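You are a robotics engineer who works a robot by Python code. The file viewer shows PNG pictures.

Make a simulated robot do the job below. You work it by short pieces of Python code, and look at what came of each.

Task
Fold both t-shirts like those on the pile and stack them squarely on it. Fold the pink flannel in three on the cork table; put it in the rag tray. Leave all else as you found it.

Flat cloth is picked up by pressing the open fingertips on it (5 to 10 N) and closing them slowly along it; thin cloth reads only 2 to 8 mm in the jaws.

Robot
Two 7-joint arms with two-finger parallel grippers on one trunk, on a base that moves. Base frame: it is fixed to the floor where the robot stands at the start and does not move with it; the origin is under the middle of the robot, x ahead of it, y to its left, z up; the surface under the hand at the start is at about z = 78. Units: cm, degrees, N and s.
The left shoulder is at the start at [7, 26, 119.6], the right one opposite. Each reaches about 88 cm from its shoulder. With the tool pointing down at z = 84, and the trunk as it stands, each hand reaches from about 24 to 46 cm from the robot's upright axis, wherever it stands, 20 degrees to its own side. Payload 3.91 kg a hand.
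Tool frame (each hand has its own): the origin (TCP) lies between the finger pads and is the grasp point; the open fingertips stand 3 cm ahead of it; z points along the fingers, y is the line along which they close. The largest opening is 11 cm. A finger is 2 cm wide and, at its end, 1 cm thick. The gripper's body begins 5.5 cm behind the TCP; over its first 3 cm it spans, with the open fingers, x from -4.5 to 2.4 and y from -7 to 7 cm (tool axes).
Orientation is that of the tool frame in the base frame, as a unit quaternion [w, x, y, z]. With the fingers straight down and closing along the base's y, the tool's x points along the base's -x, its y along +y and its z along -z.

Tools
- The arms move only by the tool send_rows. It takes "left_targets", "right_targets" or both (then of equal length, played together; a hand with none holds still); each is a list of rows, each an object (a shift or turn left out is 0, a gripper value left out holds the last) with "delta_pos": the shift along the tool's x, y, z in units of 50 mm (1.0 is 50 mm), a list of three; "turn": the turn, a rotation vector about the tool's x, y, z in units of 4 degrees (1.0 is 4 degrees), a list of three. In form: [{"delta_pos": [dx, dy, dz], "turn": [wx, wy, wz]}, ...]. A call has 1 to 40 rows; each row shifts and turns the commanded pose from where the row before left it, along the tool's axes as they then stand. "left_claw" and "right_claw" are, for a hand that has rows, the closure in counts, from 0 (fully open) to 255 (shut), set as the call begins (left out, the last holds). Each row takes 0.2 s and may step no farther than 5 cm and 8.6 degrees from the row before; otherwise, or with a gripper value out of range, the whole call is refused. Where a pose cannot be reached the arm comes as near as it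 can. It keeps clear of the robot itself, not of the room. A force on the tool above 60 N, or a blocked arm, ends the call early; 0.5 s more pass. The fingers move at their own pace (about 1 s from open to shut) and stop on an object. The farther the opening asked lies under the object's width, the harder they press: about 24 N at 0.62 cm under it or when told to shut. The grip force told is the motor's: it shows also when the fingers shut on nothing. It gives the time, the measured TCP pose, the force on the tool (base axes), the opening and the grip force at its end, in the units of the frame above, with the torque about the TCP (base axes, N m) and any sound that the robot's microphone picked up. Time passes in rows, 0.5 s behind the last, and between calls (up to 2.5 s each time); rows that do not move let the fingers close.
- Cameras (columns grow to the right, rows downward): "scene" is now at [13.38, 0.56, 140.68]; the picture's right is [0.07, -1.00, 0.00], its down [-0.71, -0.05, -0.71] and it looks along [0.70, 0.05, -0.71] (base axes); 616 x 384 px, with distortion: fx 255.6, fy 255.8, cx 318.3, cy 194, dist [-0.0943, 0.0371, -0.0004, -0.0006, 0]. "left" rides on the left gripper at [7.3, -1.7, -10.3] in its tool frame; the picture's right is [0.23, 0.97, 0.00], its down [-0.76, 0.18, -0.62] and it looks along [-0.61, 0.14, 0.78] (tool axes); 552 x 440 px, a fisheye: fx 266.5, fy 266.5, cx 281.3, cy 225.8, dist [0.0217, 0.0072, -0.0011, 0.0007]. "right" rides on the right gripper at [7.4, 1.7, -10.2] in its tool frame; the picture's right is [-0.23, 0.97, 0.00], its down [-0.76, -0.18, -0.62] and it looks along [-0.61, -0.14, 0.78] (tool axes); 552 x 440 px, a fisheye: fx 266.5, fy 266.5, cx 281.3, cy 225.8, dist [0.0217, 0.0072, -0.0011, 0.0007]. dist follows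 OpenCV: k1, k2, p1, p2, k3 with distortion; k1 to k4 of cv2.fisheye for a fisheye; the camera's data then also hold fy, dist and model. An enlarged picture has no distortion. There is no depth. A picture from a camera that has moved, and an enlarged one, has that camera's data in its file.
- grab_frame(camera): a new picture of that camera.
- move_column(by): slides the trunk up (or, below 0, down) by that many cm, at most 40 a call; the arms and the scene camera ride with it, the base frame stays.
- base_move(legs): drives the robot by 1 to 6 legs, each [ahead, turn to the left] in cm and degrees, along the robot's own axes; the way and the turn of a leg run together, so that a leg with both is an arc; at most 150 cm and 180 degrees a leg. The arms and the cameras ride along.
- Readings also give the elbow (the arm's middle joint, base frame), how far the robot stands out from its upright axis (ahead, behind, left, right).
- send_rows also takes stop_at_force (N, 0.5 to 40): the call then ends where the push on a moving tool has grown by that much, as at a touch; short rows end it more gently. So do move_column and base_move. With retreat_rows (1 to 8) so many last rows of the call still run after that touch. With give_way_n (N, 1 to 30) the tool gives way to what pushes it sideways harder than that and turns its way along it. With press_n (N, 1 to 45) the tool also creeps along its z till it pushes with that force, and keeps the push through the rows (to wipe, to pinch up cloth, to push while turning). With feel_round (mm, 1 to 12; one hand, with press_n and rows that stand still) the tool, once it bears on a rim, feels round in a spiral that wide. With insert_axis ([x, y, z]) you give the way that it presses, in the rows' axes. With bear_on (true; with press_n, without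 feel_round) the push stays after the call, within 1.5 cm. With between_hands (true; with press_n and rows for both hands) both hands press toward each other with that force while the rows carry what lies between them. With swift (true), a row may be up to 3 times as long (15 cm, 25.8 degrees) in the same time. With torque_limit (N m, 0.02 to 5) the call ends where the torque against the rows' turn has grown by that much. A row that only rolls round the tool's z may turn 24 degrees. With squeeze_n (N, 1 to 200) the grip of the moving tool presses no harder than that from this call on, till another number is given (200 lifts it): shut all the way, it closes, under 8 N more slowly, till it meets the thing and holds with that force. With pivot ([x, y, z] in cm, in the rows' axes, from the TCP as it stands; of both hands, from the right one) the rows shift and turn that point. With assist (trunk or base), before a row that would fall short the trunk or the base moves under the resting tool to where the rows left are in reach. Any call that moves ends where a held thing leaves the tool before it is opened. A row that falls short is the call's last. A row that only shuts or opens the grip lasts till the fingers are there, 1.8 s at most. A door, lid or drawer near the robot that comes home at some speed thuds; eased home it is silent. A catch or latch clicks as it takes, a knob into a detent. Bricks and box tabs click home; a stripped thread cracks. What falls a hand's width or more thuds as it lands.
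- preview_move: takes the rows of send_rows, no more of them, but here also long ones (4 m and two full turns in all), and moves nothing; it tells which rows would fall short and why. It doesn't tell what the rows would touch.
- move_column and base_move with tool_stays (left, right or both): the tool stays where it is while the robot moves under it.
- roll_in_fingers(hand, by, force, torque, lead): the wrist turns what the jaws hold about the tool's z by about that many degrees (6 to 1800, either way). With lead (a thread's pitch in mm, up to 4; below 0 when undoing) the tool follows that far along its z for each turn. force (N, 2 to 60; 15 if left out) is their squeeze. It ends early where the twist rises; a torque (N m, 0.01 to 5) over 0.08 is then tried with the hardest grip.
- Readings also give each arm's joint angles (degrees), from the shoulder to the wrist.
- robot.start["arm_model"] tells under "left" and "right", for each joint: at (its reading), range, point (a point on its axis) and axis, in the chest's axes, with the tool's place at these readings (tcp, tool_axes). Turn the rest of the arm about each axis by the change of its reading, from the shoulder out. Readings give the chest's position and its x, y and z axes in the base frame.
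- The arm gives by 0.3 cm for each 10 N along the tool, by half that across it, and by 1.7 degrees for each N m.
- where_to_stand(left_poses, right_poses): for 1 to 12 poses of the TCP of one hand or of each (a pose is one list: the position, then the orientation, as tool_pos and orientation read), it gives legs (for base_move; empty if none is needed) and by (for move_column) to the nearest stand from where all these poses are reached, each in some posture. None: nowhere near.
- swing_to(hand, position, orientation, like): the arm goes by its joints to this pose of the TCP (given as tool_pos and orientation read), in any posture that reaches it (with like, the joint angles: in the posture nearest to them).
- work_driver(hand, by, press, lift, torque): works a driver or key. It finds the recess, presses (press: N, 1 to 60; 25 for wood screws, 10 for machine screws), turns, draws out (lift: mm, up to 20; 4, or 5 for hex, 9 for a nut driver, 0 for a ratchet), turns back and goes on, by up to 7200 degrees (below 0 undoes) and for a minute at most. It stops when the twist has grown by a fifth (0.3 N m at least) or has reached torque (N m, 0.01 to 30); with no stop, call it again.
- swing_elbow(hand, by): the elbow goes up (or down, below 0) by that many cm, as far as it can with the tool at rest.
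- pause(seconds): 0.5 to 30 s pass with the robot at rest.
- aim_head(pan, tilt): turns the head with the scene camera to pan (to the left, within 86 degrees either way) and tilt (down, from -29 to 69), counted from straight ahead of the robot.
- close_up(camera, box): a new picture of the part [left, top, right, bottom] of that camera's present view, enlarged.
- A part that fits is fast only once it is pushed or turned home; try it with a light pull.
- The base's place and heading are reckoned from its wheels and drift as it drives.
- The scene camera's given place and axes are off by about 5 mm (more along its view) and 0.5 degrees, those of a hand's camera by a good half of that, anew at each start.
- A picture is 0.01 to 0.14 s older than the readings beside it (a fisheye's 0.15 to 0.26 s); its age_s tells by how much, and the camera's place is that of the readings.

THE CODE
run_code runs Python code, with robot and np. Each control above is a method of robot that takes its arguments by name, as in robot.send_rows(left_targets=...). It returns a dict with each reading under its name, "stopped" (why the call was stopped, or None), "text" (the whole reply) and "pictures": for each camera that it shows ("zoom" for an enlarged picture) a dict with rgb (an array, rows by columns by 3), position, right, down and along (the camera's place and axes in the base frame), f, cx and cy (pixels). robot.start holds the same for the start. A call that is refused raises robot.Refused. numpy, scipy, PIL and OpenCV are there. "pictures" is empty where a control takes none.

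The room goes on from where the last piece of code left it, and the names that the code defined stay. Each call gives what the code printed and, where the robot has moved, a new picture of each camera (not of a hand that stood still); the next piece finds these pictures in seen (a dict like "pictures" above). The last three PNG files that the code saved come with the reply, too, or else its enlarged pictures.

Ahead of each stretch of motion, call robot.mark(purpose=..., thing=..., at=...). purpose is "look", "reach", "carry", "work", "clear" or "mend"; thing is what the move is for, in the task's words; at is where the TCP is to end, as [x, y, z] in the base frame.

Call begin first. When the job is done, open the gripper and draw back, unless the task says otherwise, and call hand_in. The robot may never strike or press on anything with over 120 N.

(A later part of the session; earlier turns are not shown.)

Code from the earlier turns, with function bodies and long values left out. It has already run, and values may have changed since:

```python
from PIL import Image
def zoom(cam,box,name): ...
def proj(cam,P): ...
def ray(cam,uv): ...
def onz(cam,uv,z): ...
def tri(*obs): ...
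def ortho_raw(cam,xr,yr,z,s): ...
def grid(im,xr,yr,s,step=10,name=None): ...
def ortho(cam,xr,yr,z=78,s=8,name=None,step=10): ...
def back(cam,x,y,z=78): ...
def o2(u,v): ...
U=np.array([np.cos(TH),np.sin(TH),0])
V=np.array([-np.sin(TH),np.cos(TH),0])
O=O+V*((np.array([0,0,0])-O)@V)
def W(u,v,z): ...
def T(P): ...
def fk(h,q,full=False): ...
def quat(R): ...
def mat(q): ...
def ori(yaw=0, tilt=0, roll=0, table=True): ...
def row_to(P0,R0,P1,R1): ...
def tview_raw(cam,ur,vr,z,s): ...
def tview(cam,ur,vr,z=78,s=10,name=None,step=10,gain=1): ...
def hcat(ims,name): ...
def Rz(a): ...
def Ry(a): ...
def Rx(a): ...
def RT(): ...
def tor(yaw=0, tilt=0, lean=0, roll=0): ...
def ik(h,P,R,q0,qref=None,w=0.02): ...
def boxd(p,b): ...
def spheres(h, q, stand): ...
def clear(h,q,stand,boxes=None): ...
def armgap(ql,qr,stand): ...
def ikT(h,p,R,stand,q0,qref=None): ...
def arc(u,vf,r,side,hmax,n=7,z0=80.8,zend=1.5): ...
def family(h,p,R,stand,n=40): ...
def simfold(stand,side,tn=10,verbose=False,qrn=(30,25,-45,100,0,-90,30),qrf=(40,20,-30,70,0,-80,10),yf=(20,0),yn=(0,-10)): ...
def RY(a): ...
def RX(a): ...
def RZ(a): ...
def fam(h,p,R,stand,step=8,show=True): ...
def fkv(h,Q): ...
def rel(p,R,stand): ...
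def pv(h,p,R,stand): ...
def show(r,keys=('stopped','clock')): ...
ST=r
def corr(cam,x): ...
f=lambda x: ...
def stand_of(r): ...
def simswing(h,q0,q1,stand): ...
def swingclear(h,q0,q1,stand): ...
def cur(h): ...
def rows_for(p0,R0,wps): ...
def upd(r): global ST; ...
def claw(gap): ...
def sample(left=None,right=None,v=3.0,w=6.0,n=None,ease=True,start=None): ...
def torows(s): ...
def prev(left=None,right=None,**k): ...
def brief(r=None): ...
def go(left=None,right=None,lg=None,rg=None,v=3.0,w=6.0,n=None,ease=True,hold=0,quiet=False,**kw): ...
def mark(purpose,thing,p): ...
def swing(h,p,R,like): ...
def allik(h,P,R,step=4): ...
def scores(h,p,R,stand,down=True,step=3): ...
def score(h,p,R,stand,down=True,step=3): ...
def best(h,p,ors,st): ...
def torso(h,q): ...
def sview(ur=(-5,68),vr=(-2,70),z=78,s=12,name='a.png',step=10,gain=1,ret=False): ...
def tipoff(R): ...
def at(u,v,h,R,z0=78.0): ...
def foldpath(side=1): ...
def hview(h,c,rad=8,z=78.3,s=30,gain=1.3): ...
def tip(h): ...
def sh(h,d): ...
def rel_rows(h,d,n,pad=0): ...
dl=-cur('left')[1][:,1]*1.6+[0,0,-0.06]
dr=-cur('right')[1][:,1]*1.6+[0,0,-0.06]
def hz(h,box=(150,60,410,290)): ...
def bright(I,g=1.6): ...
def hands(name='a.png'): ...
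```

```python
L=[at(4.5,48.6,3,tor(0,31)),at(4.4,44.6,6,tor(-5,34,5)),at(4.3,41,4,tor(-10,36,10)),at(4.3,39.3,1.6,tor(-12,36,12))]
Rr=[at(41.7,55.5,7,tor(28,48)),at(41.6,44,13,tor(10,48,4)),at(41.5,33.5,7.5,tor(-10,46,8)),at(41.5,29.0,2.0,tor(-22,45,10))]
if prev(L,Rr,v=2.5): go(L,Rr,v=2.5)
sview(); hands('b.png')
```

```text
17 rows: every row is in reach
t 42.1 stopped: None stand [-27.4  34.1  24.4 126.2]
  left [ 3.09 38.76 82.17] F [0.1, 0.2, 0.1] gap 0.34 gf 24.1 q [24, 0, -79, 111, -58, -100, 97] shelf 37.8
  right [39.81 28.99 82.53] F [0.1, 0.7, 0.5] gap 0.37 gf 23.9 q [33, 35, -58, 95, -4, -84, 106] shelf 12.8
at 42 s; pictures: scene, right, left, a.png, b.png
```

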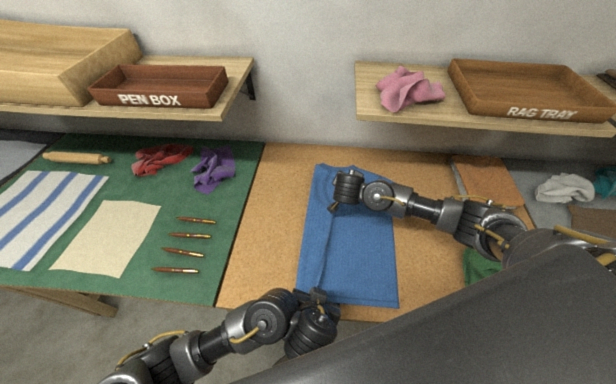

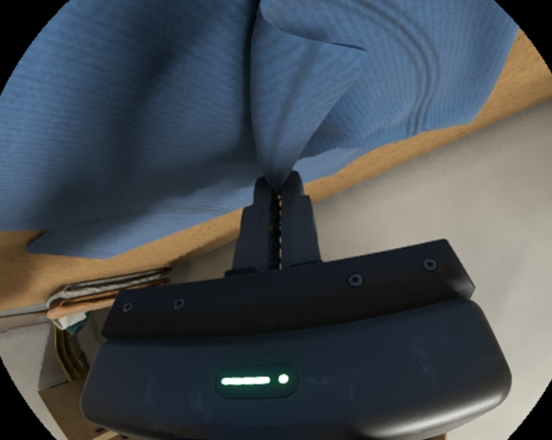

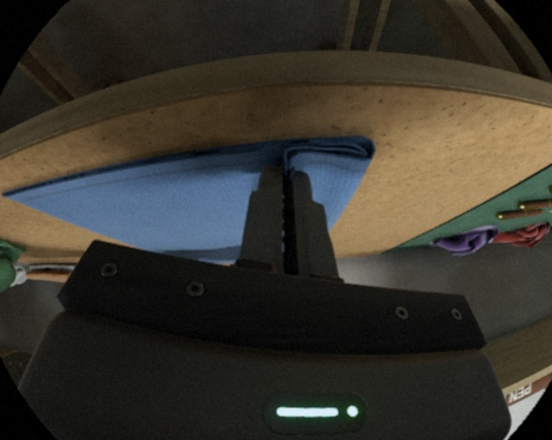

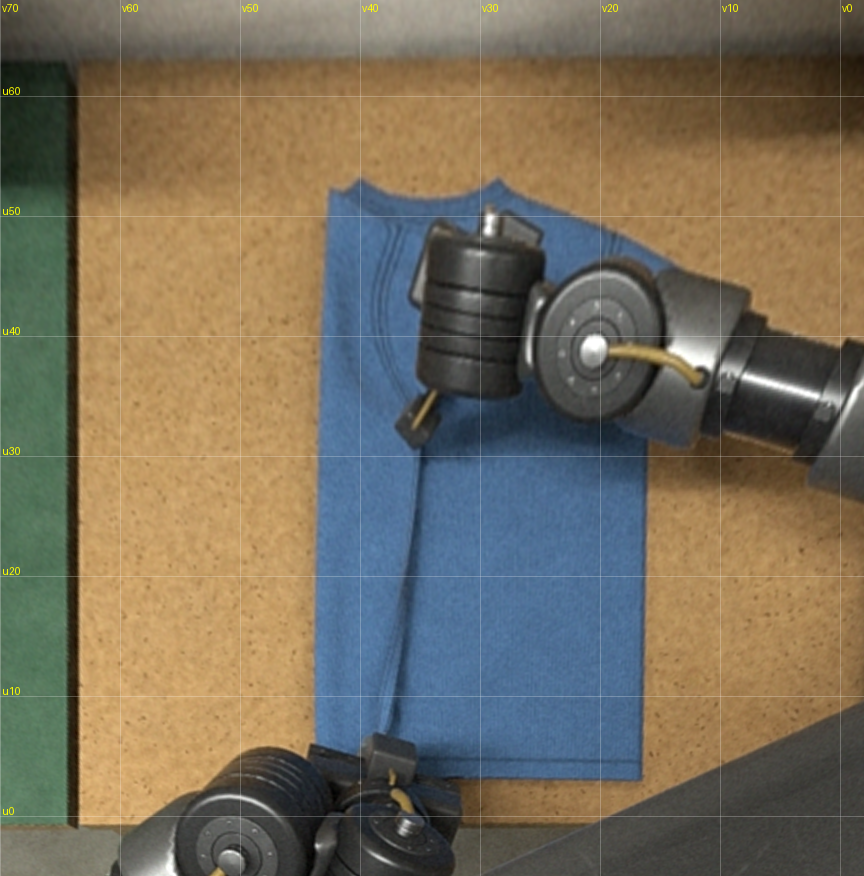

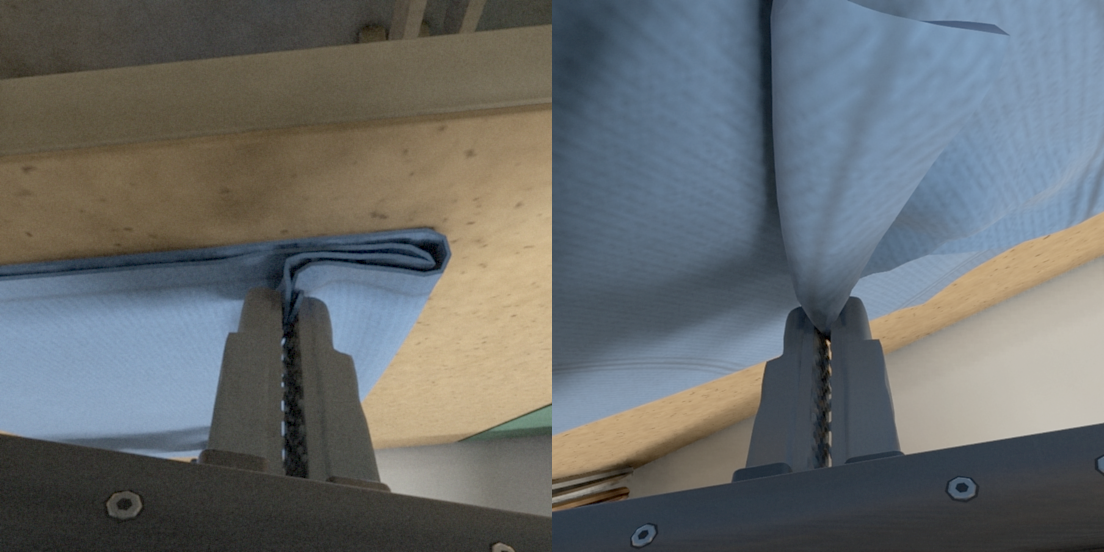

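```python
def robrel(x,y,z,yaw,tilt,lean=0,stand=None):
    s=stand or stand_of(ST); p=Rz(s[2])@np.array([x,y,0])+[s[0],s[1],z]; return (p,tor(yaw+s[2],tilt,lean))
mark('clear','blue t-shirt',(20,40,90))
pl,Rl=cur('left'); pr,Rr_=cur('right')
L=[(pl+[0,-0.3,0.2],Rl),(pl+[0,-4,0.4],Rl),(pl+[0,-4.5,5],Rl)]
Rr=[(pr+[0,0,0.2],Rr_),(pr+[-1.0,-0.5,2.5],Rr_),(pr+[-4,-2,7],Rr_)]
if prev(L,Rr,v=1.5): 
    upd(robot.send_rows(left_targets=[{}]*2,right_targets=[{}]*2,left_claw=claw(3),right_claw=claw(3)))
    go(L,Rr,v=1.8)
sview(); hands('b.png')
```

```text
8 rows: every row is in reach
t 46.0 stopped: None stand [-27.4  34.1  24.4 126.1]
  left [ 3.14 34.29 87.12] F [-0.1, -0.4, -0.1] gap 3.04 gf 0.1 q [28, -5, -89, 114, -24, -107, 73] shelf 35.7
  right [35.83 27.   89.51] F [0.1, 0.3, -0.2] gap 3.07 gf 0.1 q [26, 36, -43, 113, -9, -97, 100] shelf 10.1
at 46 s; pictures: scene, right, left, a.png, b.png
```

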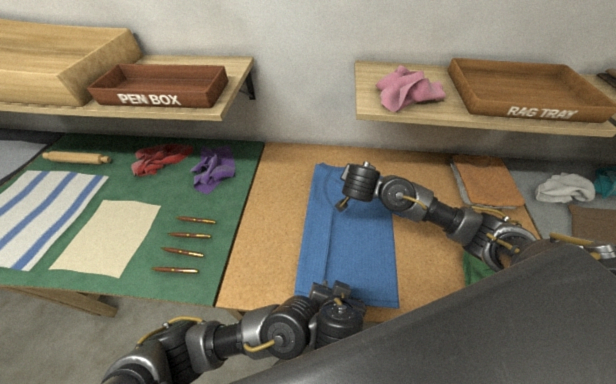

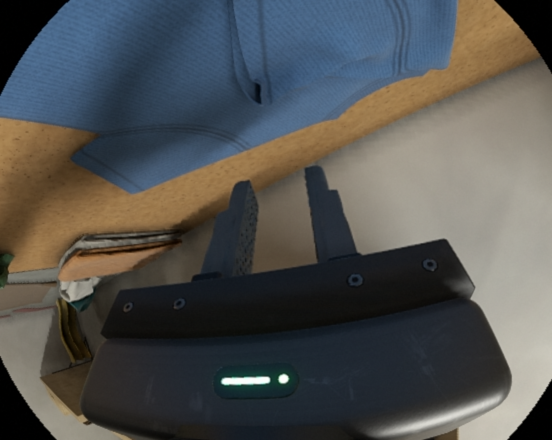

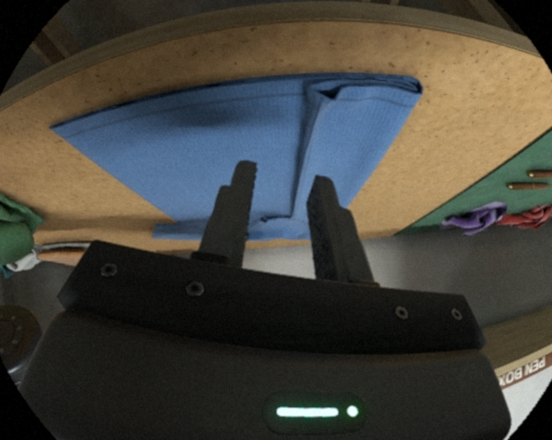

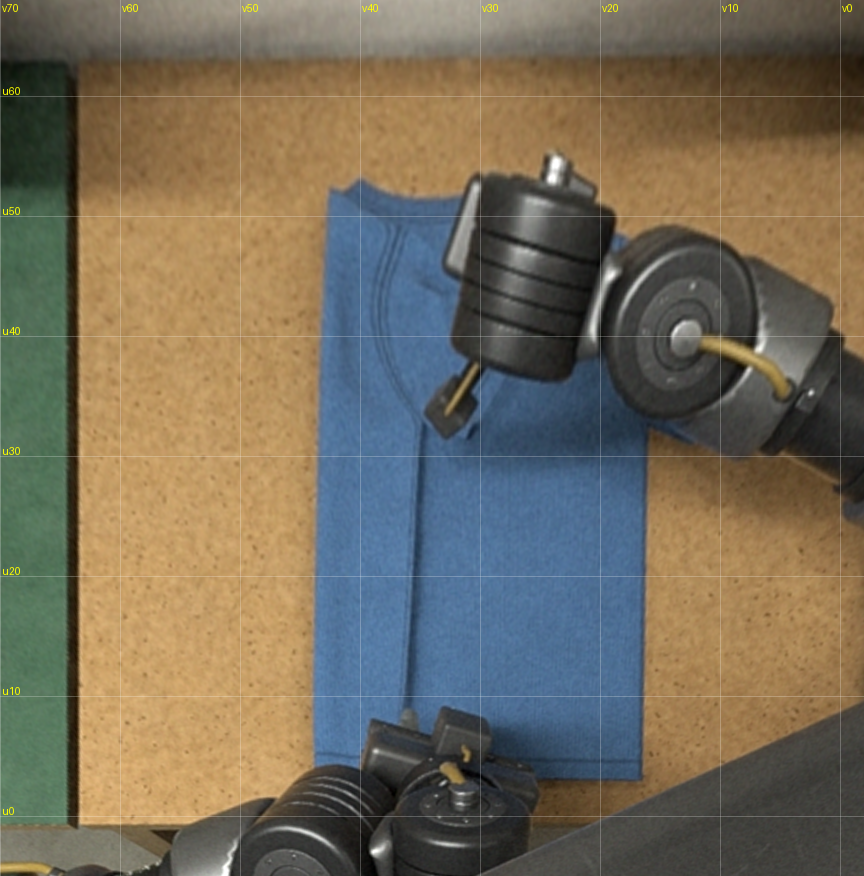

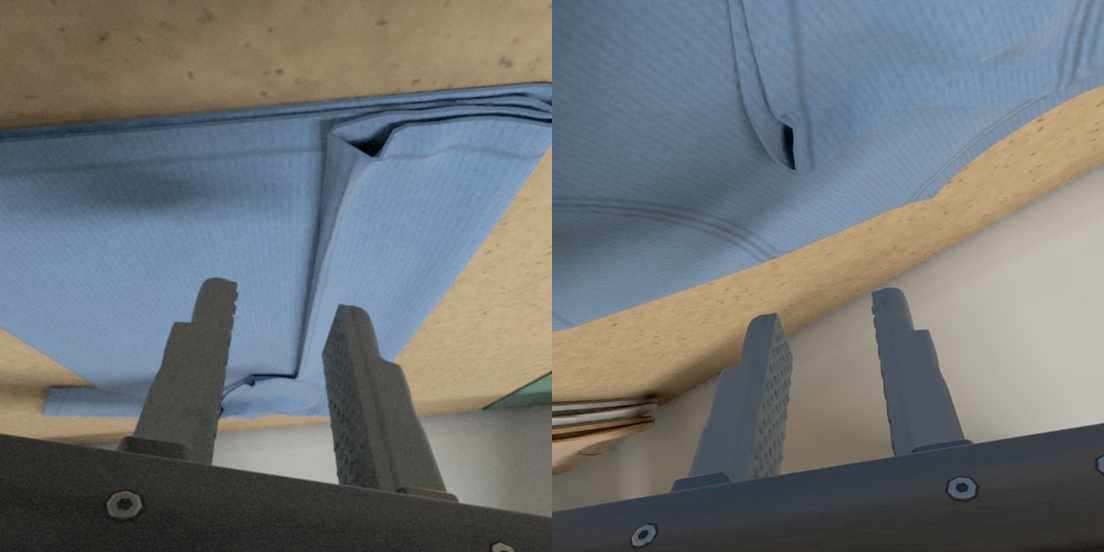

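```python
mark('reach','blue t-shirt, right hem corner and sleeve',(41,8,81))
L=[robrel(42,12,90,-15,40),robrel(56,16,91,-5,48)]
Rr=[robrel(54,-30,90,-10,42),robrel(43,-20,89,15,35)]
if prev(L,Rr,v=4):
    go(L,Rr,v=4,lg=4,rg=4)
    upd(robot.base_move(legs=[[0,-49.5]])); upd(robot.aim_head(pan=20,tilt=52)); brief()
    sview()
```

```text
13 rows: every row is in reach
t 49.8 stopped: None stand [-27.4  34.1  24.4 126.3]
  left [16.85 71.84 90.98] F [-0.6, -0.5, 0.3] gap 4.03 gf 0.1 q [17, 18, -39, 115, 18, -78, 20] shelf 19.8
  right [20.01 33.68 89.01] F [-0.1, -0.2, -0.1] gap 3.97 gf 0.0 q [-6, -7, -4, 133, 6, -93, -20] shelf 17.5
t 54.1 stopped: None stand [-27.4  34.1 -26.  126.3]
  left [29.91 24.06 91.01] F [-0.8, -0.1, 0.1] gap 4.03 gf 0.0 q [17, 18, -39, 115, 18, -78, 20] shelf 12.0
  right [ 2.51 -2.75 88.98] F [-0.1, 0.3, 0.0] gap 3.97 gf 0.0 q [-6, -7, -4, 133, 7, -93, -21] shelf 35.0
at 54 s; pictures: scene, right, left, a.png
```

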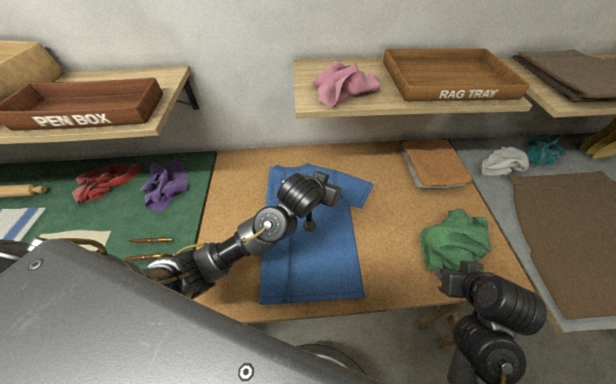

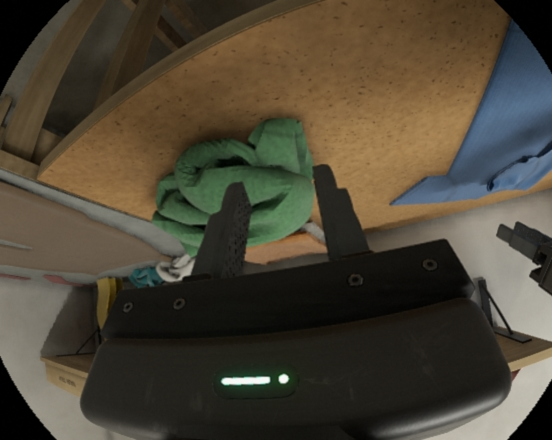

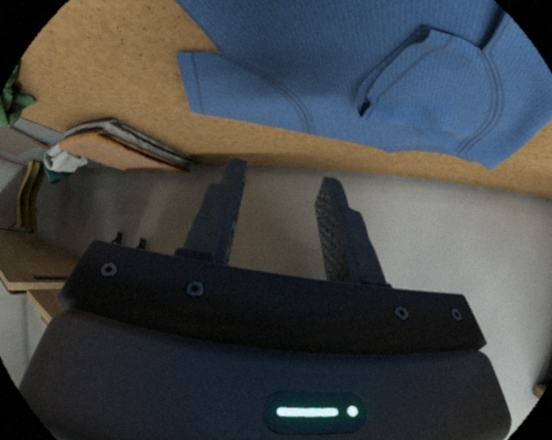

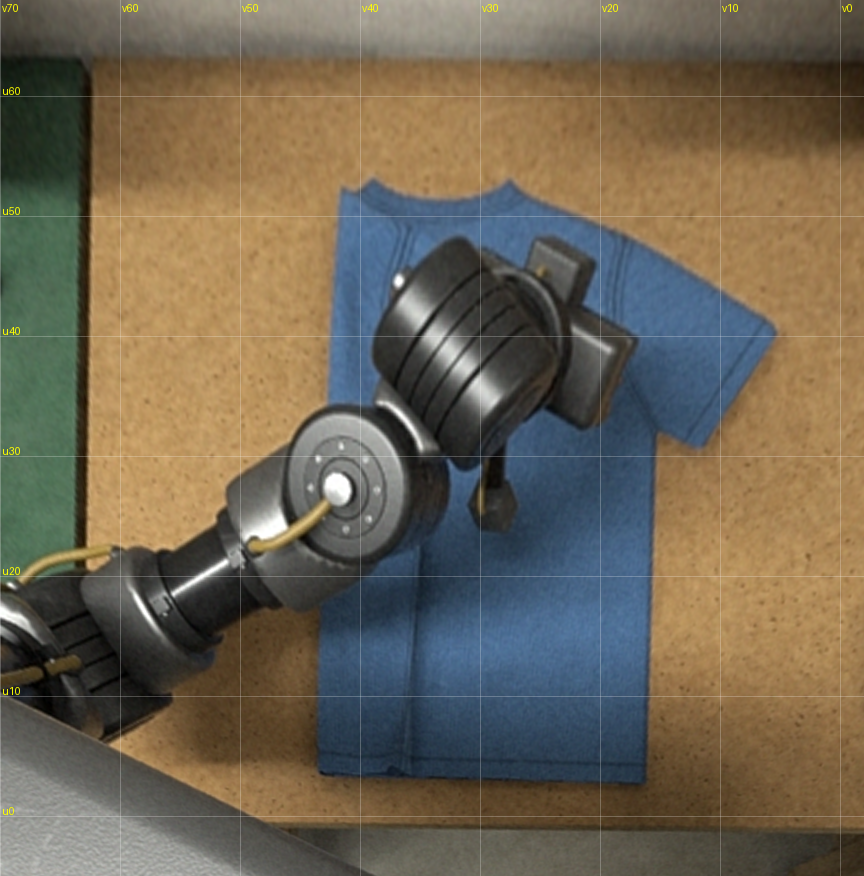

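```python
def reframe(dth=0,du=0,dv=0,about=None):
    # things appear turned by dth about `about` and shifted by du,dv: move the table frame with them
    global O,U,V
    c=W(*(about if about is not None else stand_of(ST)[:2]),0); M=Rz(dth)
    O=c+M@(O-c)+du*U+dv*V; U=M@U; V=M@V
reframe(-0.77)
Rn=tor(0,30); Rf=tor(-32,48)
Lp=[at(40.4,8.1,2.5,Rf),at(40.4,8.1,0.3,Rf),at(41,12,7,tor(-28,48)),at(41,23.4,13,tor(-10,48,-4)),at(41,33.5,7.5,tor(10,46,-8)),at(41,38,2.5,tor(22,45,-10))]
Rp=[at(4.6,18.1,2.5,Rn),at(4.6,18.1,0.3,Rn),at(4.6,20,3,tor(0,31)),at(4.6,24.4,6,tor(5,34,-5)),at(4.6,28,4,tor(10,36,-10)),at(4.6,29.6,1.8,tor(12,36,-12))]
if prev(Lp,Rp,v=3.5):
    go(Lp[:1],Rp[:1],v=3.5)
    hcat([hview('left',(40.5,8)),hview('right',(5,18))],'a.png')
```

```text
22 rows: every row is in reach
t 56.2 stopped: None stand [-27.4  34.1 -25.2 126.3]
  left [38.91  8.97 83.13] F [-0.4, 0.3, 0.2] gap 4.03 gf 0.1 q [33, -2, -37, 66, 11, -52, 22] shelf 12.6
  right [ 3.71 18.12 83.48] F [-0.1, 0.0, -0.1] gap 3.97 gf 0.0 q [7, 10, -50, 123, -32, -92, 60] shelf 36.6
at 56 s; pictures: scene, right, left, a.png
```

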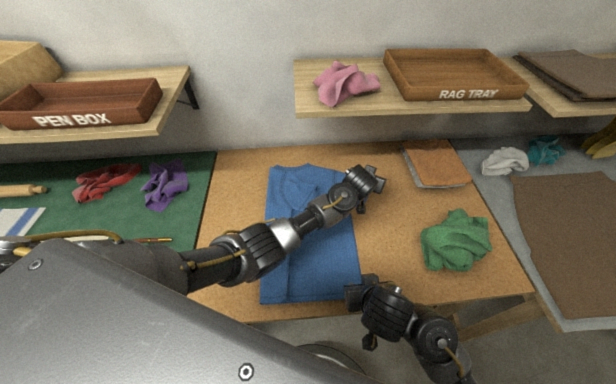

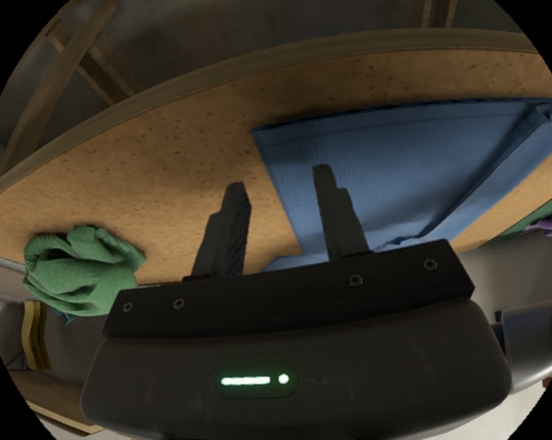

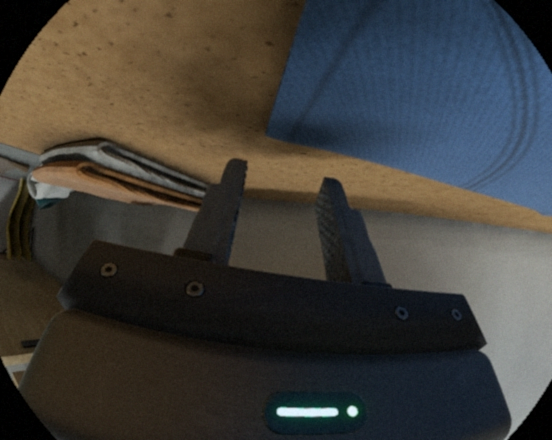

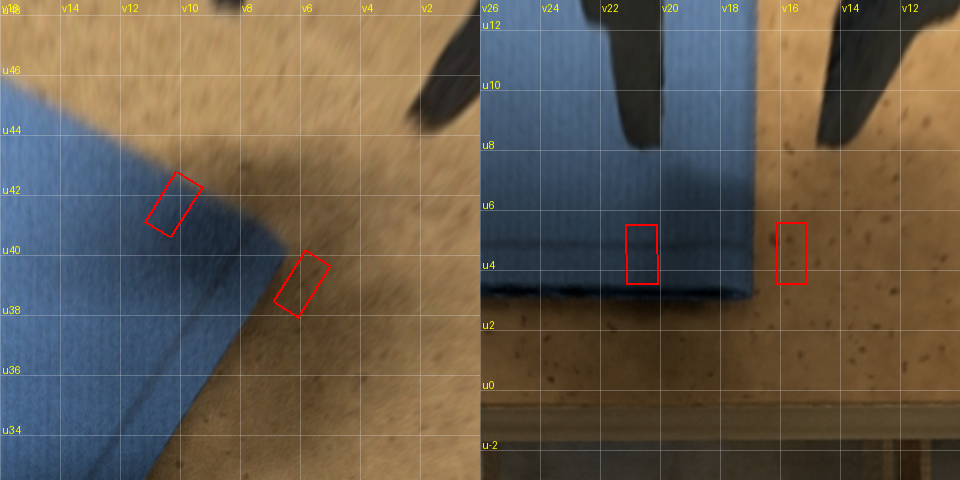

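```python
def press(targets,F=6.0,tol=2.0):
    # targets: {hand:(u,v,z_touch,R)}; lowers, then trims the push
    kw={h:[at(u,v,0.5,R,z),at(u,v,-0.1,R,z)] for h,(u,v,z,R) in targets.items()}
    go(**kw,v=0.8,ease=False,hold=2,quiet=True)
    for i in range(5):
        e={h:F-ST[h+'_contact_force'][2] for h in targets}
        if all(abs(x)<=tol for x in e.values()): break
        upd(robot.send_rows(**{h+'_targets':rel_rows(h,(0,0,-np.clip(x*0.045,-0.4,0.3) if abs(x)>1 else 0),1,2) for h,x in e.items()}))
    print('pressed',{h:(tip(h).round(2).tolist(),ST[h+'_contact_force']) for h in targets})
def pinch(shifts,n=2,sq=30):
    kw={}
    for h,d in shifts.items(): kw[h+'_targets']=rel_rows(h,d,n,6-n); kw[h+'_claw']=255
    upd(robot.send_rows(**kw,squeeze_n=sq)); brief()
press({'left':(39.8,8.45,78.2,Rf),'right':(4.6,18.3,78.25,Rn)})
mark('work','blue t-shirt, right side',(40.5,38,82))
pinch({'left':cur('left')[1][:,1]*1.5,'right':cur('right')[1][:,1]*1.5})
print(tip('left'),tip('right'))
sview(); hands('b.png')
```

```text
pressed {'left': ([39.84, 8.45, 78.36], [-0.4, 0.7, 5.0]), 'right': ([4.67, 18.31, 78.23], [0.5, -1.2, 5.0])}
t 59.6 stopped: None stand [-27.5  34.1 -25.2 126.3]
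  left [39.1  10.51 80.97] F [-1.4, -0.2, 5.5] gap 0.32 gf 24.1 q [32, -1, -36, 64, 10, -48, 22] shelf 14.5
  right [ 3.77 19.75 81.24] F [0.0, -2.1, 5.2] gap 0.34 gf 24.3 q [14, 13, -61, 118, -33, -89, 72] shelf 37.7
[40.55  9.6  78.38] [ 4.58 19.76 78.25]
at 60 s; pictures: scene, right, left, a.png, b.png
```

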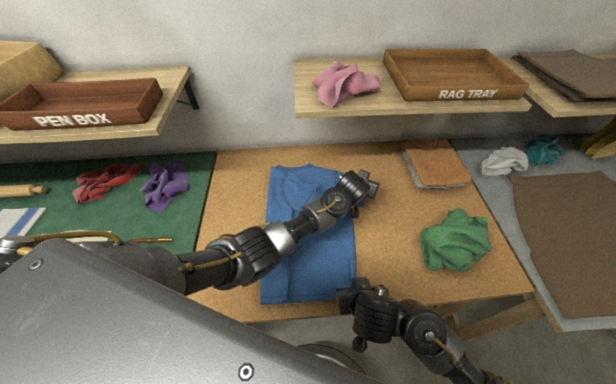

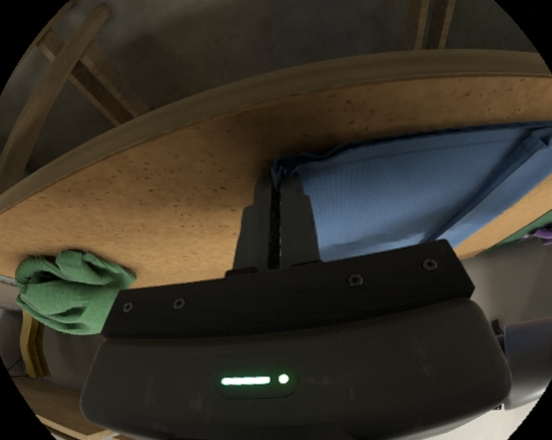

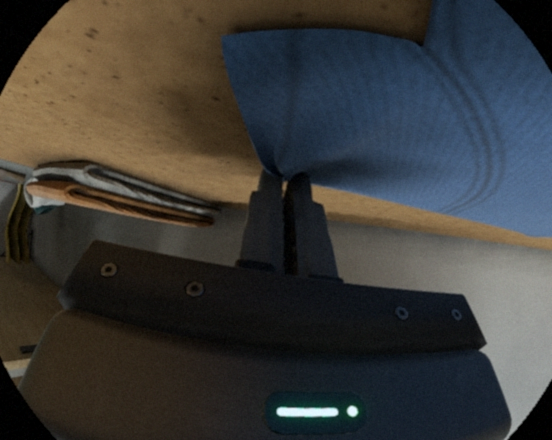

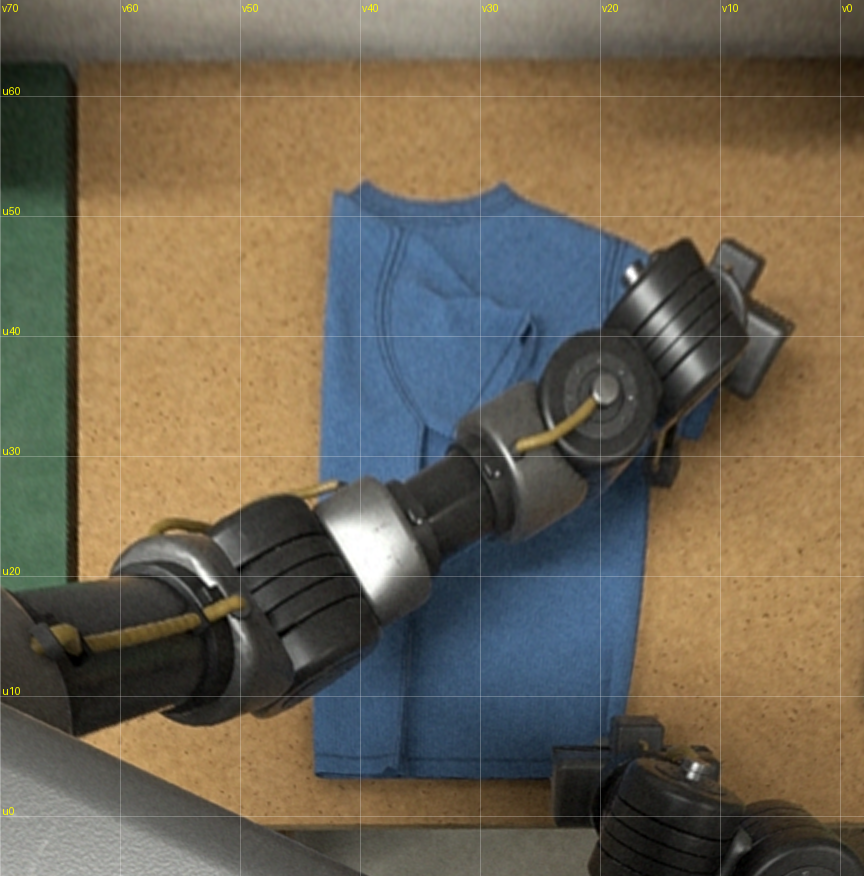

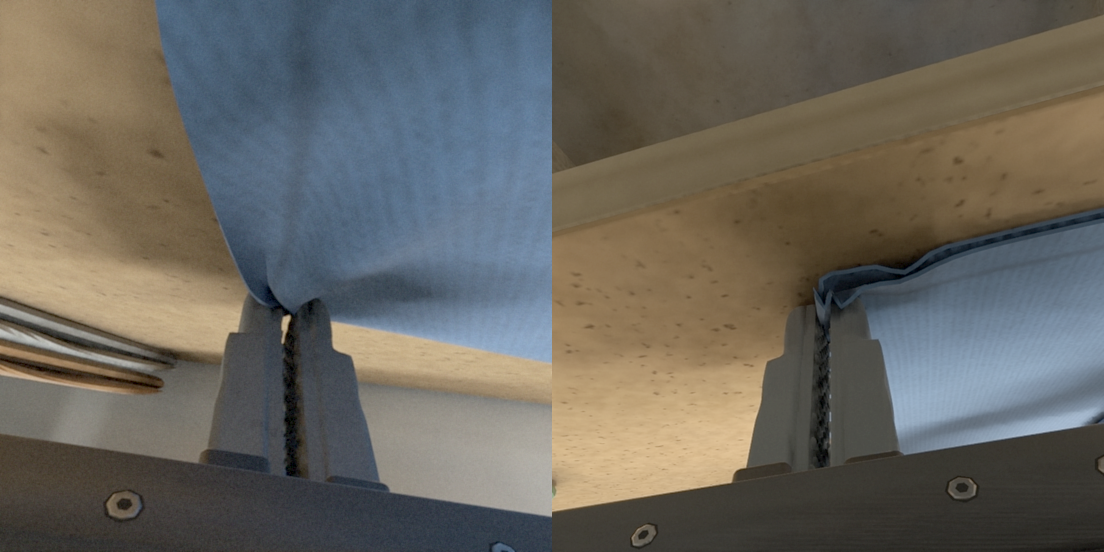

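```python
Lp=[at(40.6,12.6,6.5,tor(-28,48)),at(40.8,23.1,12,tor(-10,48,-4)),at(41,32.3,7.5,tor(10,46,-8)),at(41.1,36.5,2.7,tor(22,45,-10))]
Rp=[at(4.6,20.5,3,tor(0,31)),at(4.6,24.3,5.8,tor(5,34,-5)),at(4.7,27.8,4,tor(10,36,-10)),at(4.7,29.4,1.6,tor(12,36,-12))]
if prev(Lp,Rp,v=2.5): go(Lp,Rp,v=2.5)
sview(); hands('b.png')
```

```text
15 rows: every row is in reach
t 63.9 stopped: None stand [-27.4  34.1 -25.2 126.3]
  left [39.71 36.48 83.17] F [-0.6, -0.2, 0.6] gap 0.29 gf 23.6 q [32, 26, -63, 89, 59, -83, 48] shelf 12.4
  right [ 3.67 29.77 82.19] F [-0.1, -0.2, 0.3] gap 0.34 gf 23.3 q [28, 0, -85, 110, -45, -99, 91] shelf 36.9
at 64 s; pictures: scene, right, left, a.png, b.png
```

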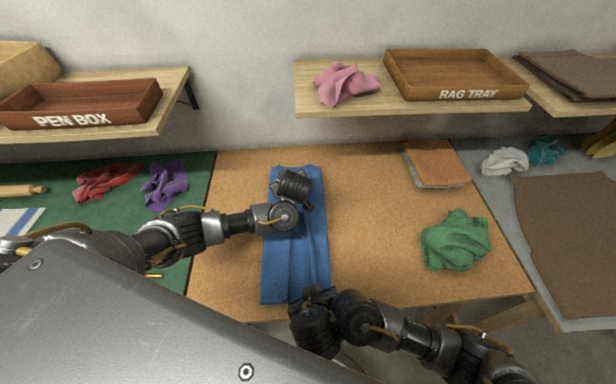

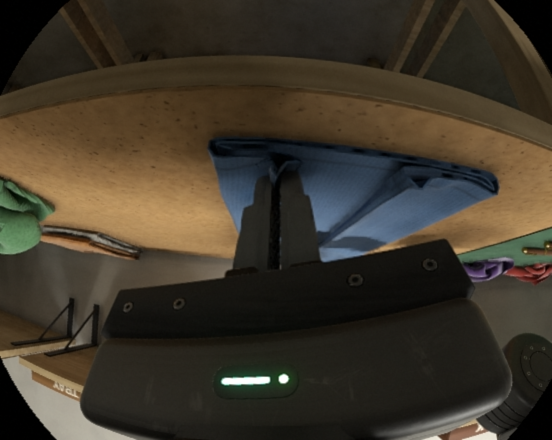

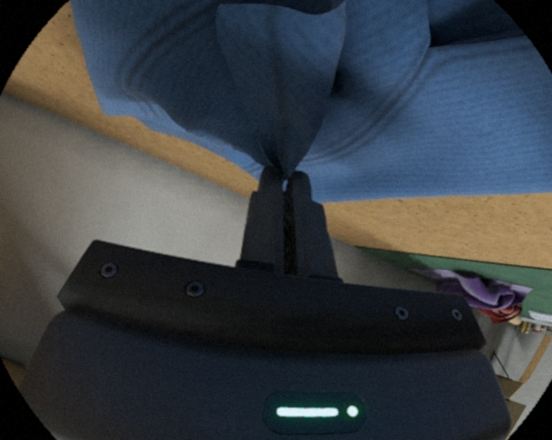

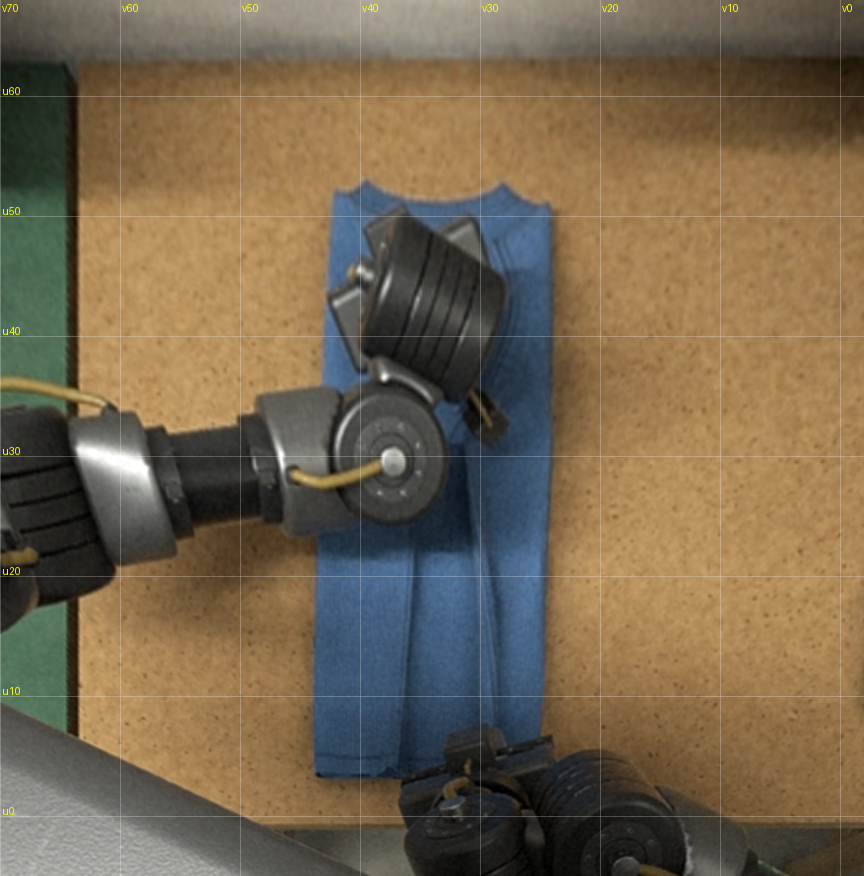

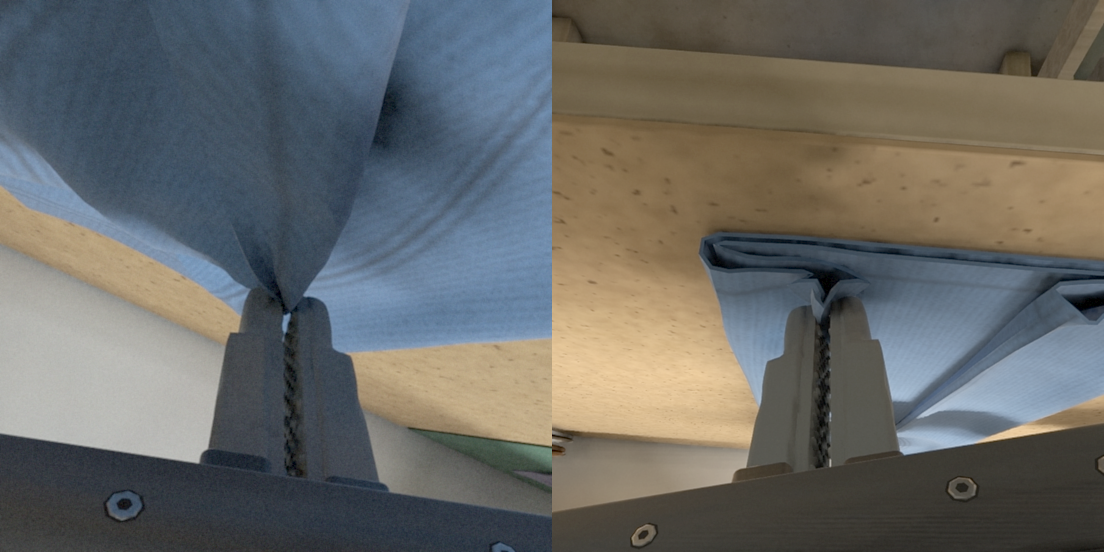

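```python
mark('clear','blue t-shirt',(20,34,90))
pl,Rl=cur('left'); pr,Rr_=cur('right')
Rp=[(pr+[0,0.3,0.1],Rr_),(pr+[0,4,0.2],Rr_),(pr+[0,4.5,5],Rr_)]
Lp=[(pl+[0,0.3,0.0],Rl),(pl+[0,4,0.5],Rl),(pl+[-3,5,6],Rl)]
if prev(Lp,Rp,v=1.5): 
    upd(robot.send_rows(left_targets=[{}]*2,right_targets=[{}]*2,left_claw=claw(3),right_claw=claw(3)))
    go(Lp,Rp,v=1.8)
sview(); hands('b.png')
```

```text
8 rows: every row is in reach
t 67.6 stopped: None stand [-27.4  34.1 -25.2 126.2]
  left [36.7  41.47 89.21] F [-0.4, -0.1, 0.4] gap 2.99 gf 0.1 q [46, 42, -86, 109, 61, -98, 64] shelf 8.6
  right [ 3.64 34.26 87.16] F [-0.2, -0.1, -0.3] gap 3.02 gf 0.2 q [30, -6, -90, 112, -20, -106, 72] shelf 34.7
at 68 s; pictures: scene, right, left, a.png, b.png
```

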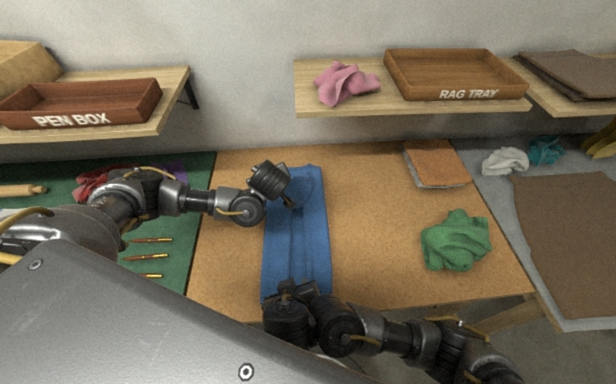

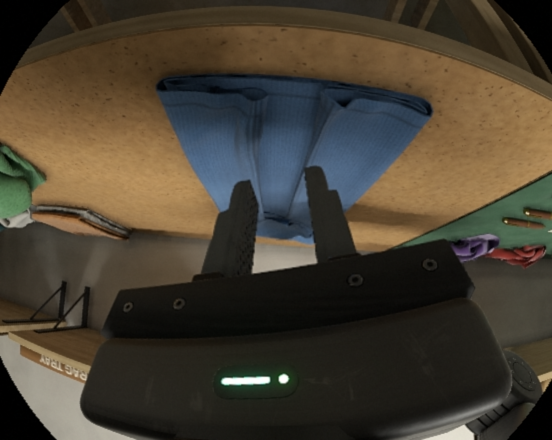

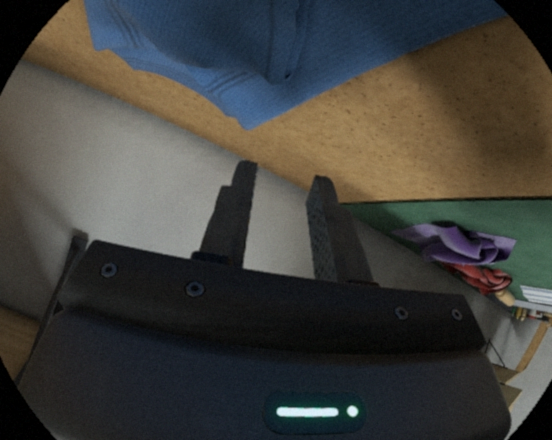

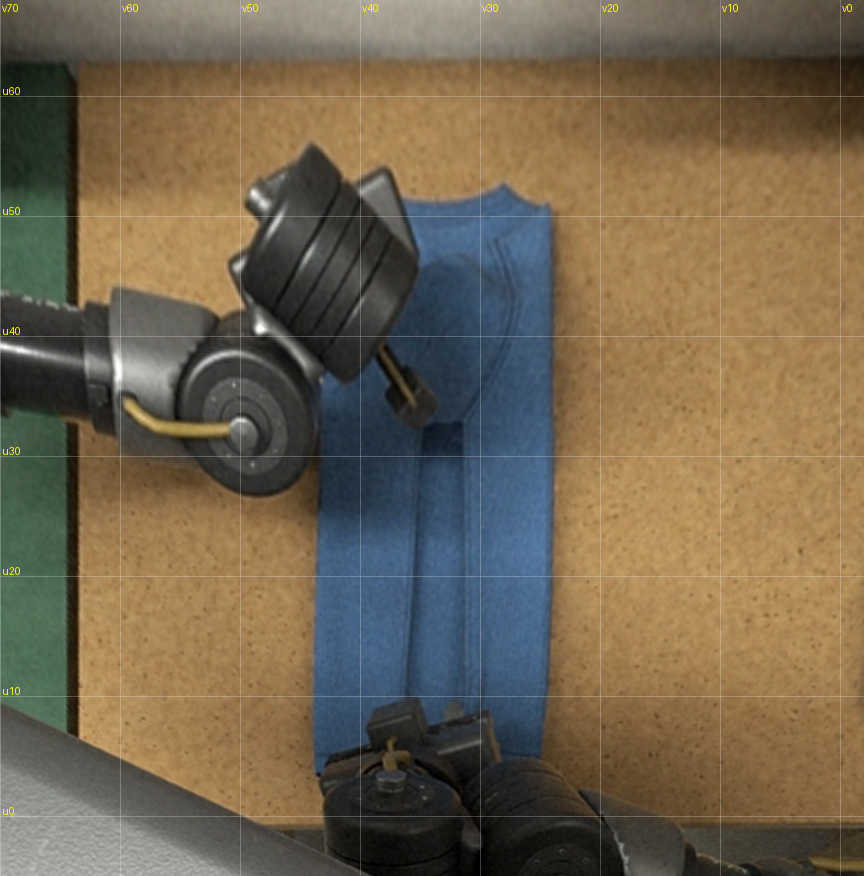

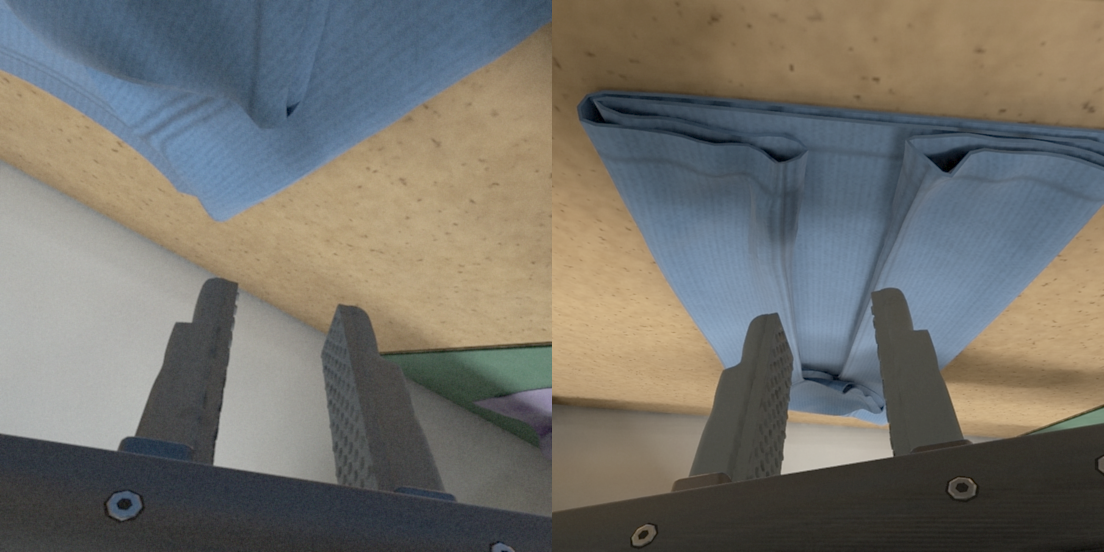

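```python
def sc2(st,Lp,Rp):
    out=[]
    for (pl,Rl),(pr,Rr) in zip(Lp,Rp):
        ml,ql=score('left',pl,Rl,st); mr,qr=score('right',pr,Rr,st)
        out.append((round(ml),round(mr),round(armgap(ql,qr,st)) if ql is not None and qr is not None else None))
    return out
def half(y0=25,t0=48,y1=30,t1=50):
    Lp=[at(50.3,41,0.3,tor(-y0,t0)),at(40,41,9,tor(-y0,t0+2)),at(28,41.5,13,tor(-(y0+y1)/2,(t0+t1)/2+3)),at(7.4,42,2.5,tor(-y1,t1))]
    Rp=[at(49.3,25.4,0.3,tor(y0,t0)),at(40,25.4,9,tor(y0,t0+2)),at(28,26,13,tor((y0+y1)/2,(t0+t1)/2+3)),at(8.4,26.5,2.5,tor(y1,t1))]
    return Lp,Rp
for u in (-20,-24,-27.4,-34):
    for z in (114,120,126):
        print(u,z,sc2((u,34.1,0,z),*half()))
```

```text
-20 114 [(30, 32, 5), (13, 16, 6), (3, 3, 7), (-20, -20, None)]
-20 120 [(29, 31, 5), (26, 28, 6), (7, 7, 7), (-20, -20, None)]
-20 126 [(26, 29, 5), (32, 35, 6), (14, 13, 7), (4, 4, 7)]
-24 114 [(28, 30, 5), (25, 26, 6), (10, 9, 7), (-20, -20, None)]
-24 120 [(26, 28, 5), (29, 31, 6), (14, 6, 7), (-1, -1, 7)]
-24 126 [(23, 25, 5), (31, 34, 6), (21, 20, 7), (-20, -20, None)]
-27.4 114 [(25, 28, 5), (28, 29, 6), (14, 13, 7), (-20, -20, None)]
-27.4 120 [(23, 26, 5), (30, 32, 6), (17, 20, 7), (4, 5, 7)]
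-27.4 126 [(19, 22, 5), (31, 33, 6), (27, 26, 7), (14, 15, 7)]
-34 114 [(16, 20, 5), (30, 32, 6), (21, 25, 7), (3, 4, 7)]
-34 120 [(-20, 13, None), (29, 31, 6), (34, 33, 7), (-20, 12, None)]
-34 126 [(-20, -20, None), (28, 29, 6), (36, 36, 7), (21, 22, 7)]
at 68 s; pictures: none, as the robot has not moved
```

```python
mark('reach','blue t-shirt, shoulder corners',(50.3,41,81))
upd(robot.base_move(legs=[[0,25.2]],tool_stays='left')); upd(robot.aim_head(pan=0,tilt=52)); brief()
sview()
Lp,Rp=half()
prev([at(42,44,7,tor(-5,47)),at(50.3,41,2.5,tor(-25,48))]+Lp,[at(22,26,9,tor(15,45)),at(49.3,25.4,2.5,tor(25,48))]+Rp,v=4)
```

```text
t 73.3 stopped: None stand [-27.4  34.1   1.  126.2]
  left [36.57 42.66 89.24] F [-0.3, -0.2, 0.3] gap 2.99 gf 0.0 q [41, 6, -66, 84, 45, -83, 44] shelf 11.6
  right [ 0.3  47.99 87.17] F [-0.2, -0.3, 0.2] gap 3.02 gf 0.1 q [30, -6, -91, 112, -20, -106, 72] shelf 35.2
31 rows: every row is in reach
at 73 s; pictures: scene, right, left, a.png
```

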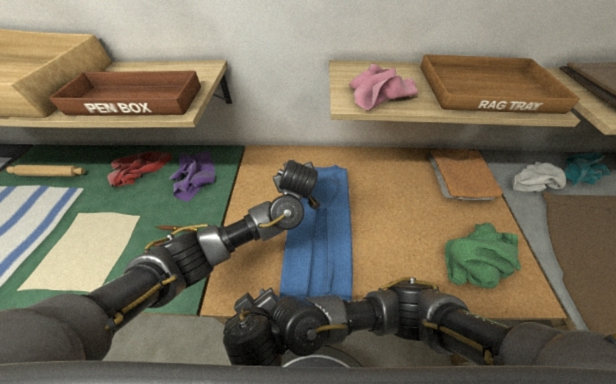

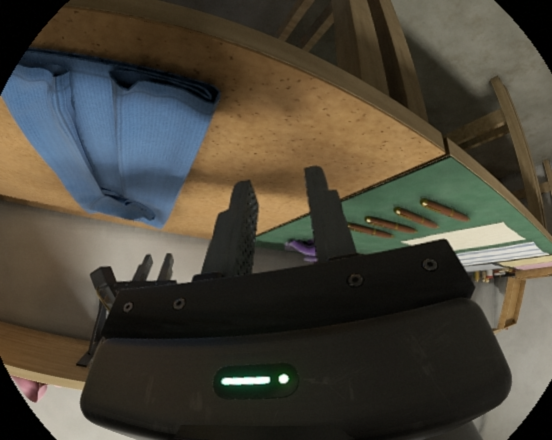

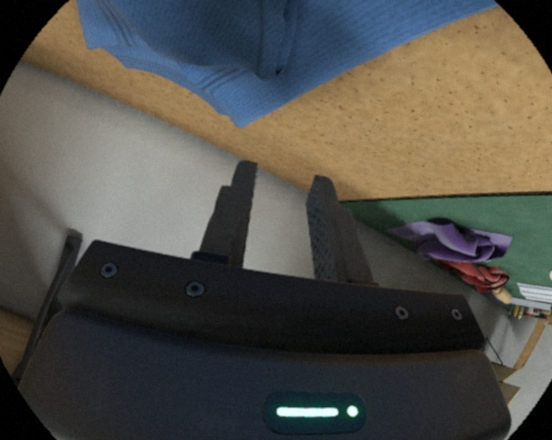

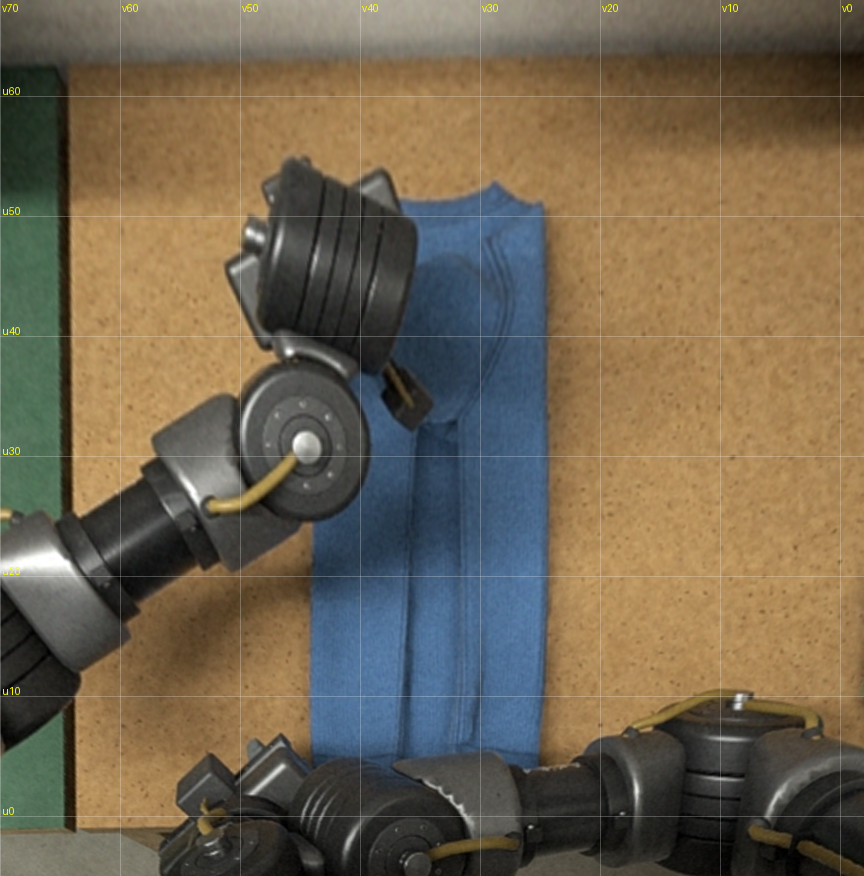

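```python
reframe(0.5)
Rl=tor(-25,48); Rr_=tor(25,48)
go([at(43,43,7,tor(-3,47)),at(50.3,41,3,Rl)],[at(22,27,8,tor(20,45)),at(49.3,25.4,3,Rr_)],v=4,lg=4,rg=4)
hcat([hview('left',(49,41),z=78.8),hview('right',(49,26),z=78.8)],'a.png')
```

```text
t 77.7 stopped: None stand [-27.4  34.1   0.5 126.2]
  left [48.76 41.81 83.52] F [-0.4, 0.0, 0.0] gap 3.98 gf 0.1 q [44, -1, -24, 47, -19, -37, 18] shelf 11.2
  right [47.8  24.77 83.55] F [-0.4, 0.2, -0.3] gap 4.03 gf 0.1 q [40, 2, -22, 54, -22, -40, 20] shelf 9.8
at 78 s; pictures: scene, right, left, a.png
```

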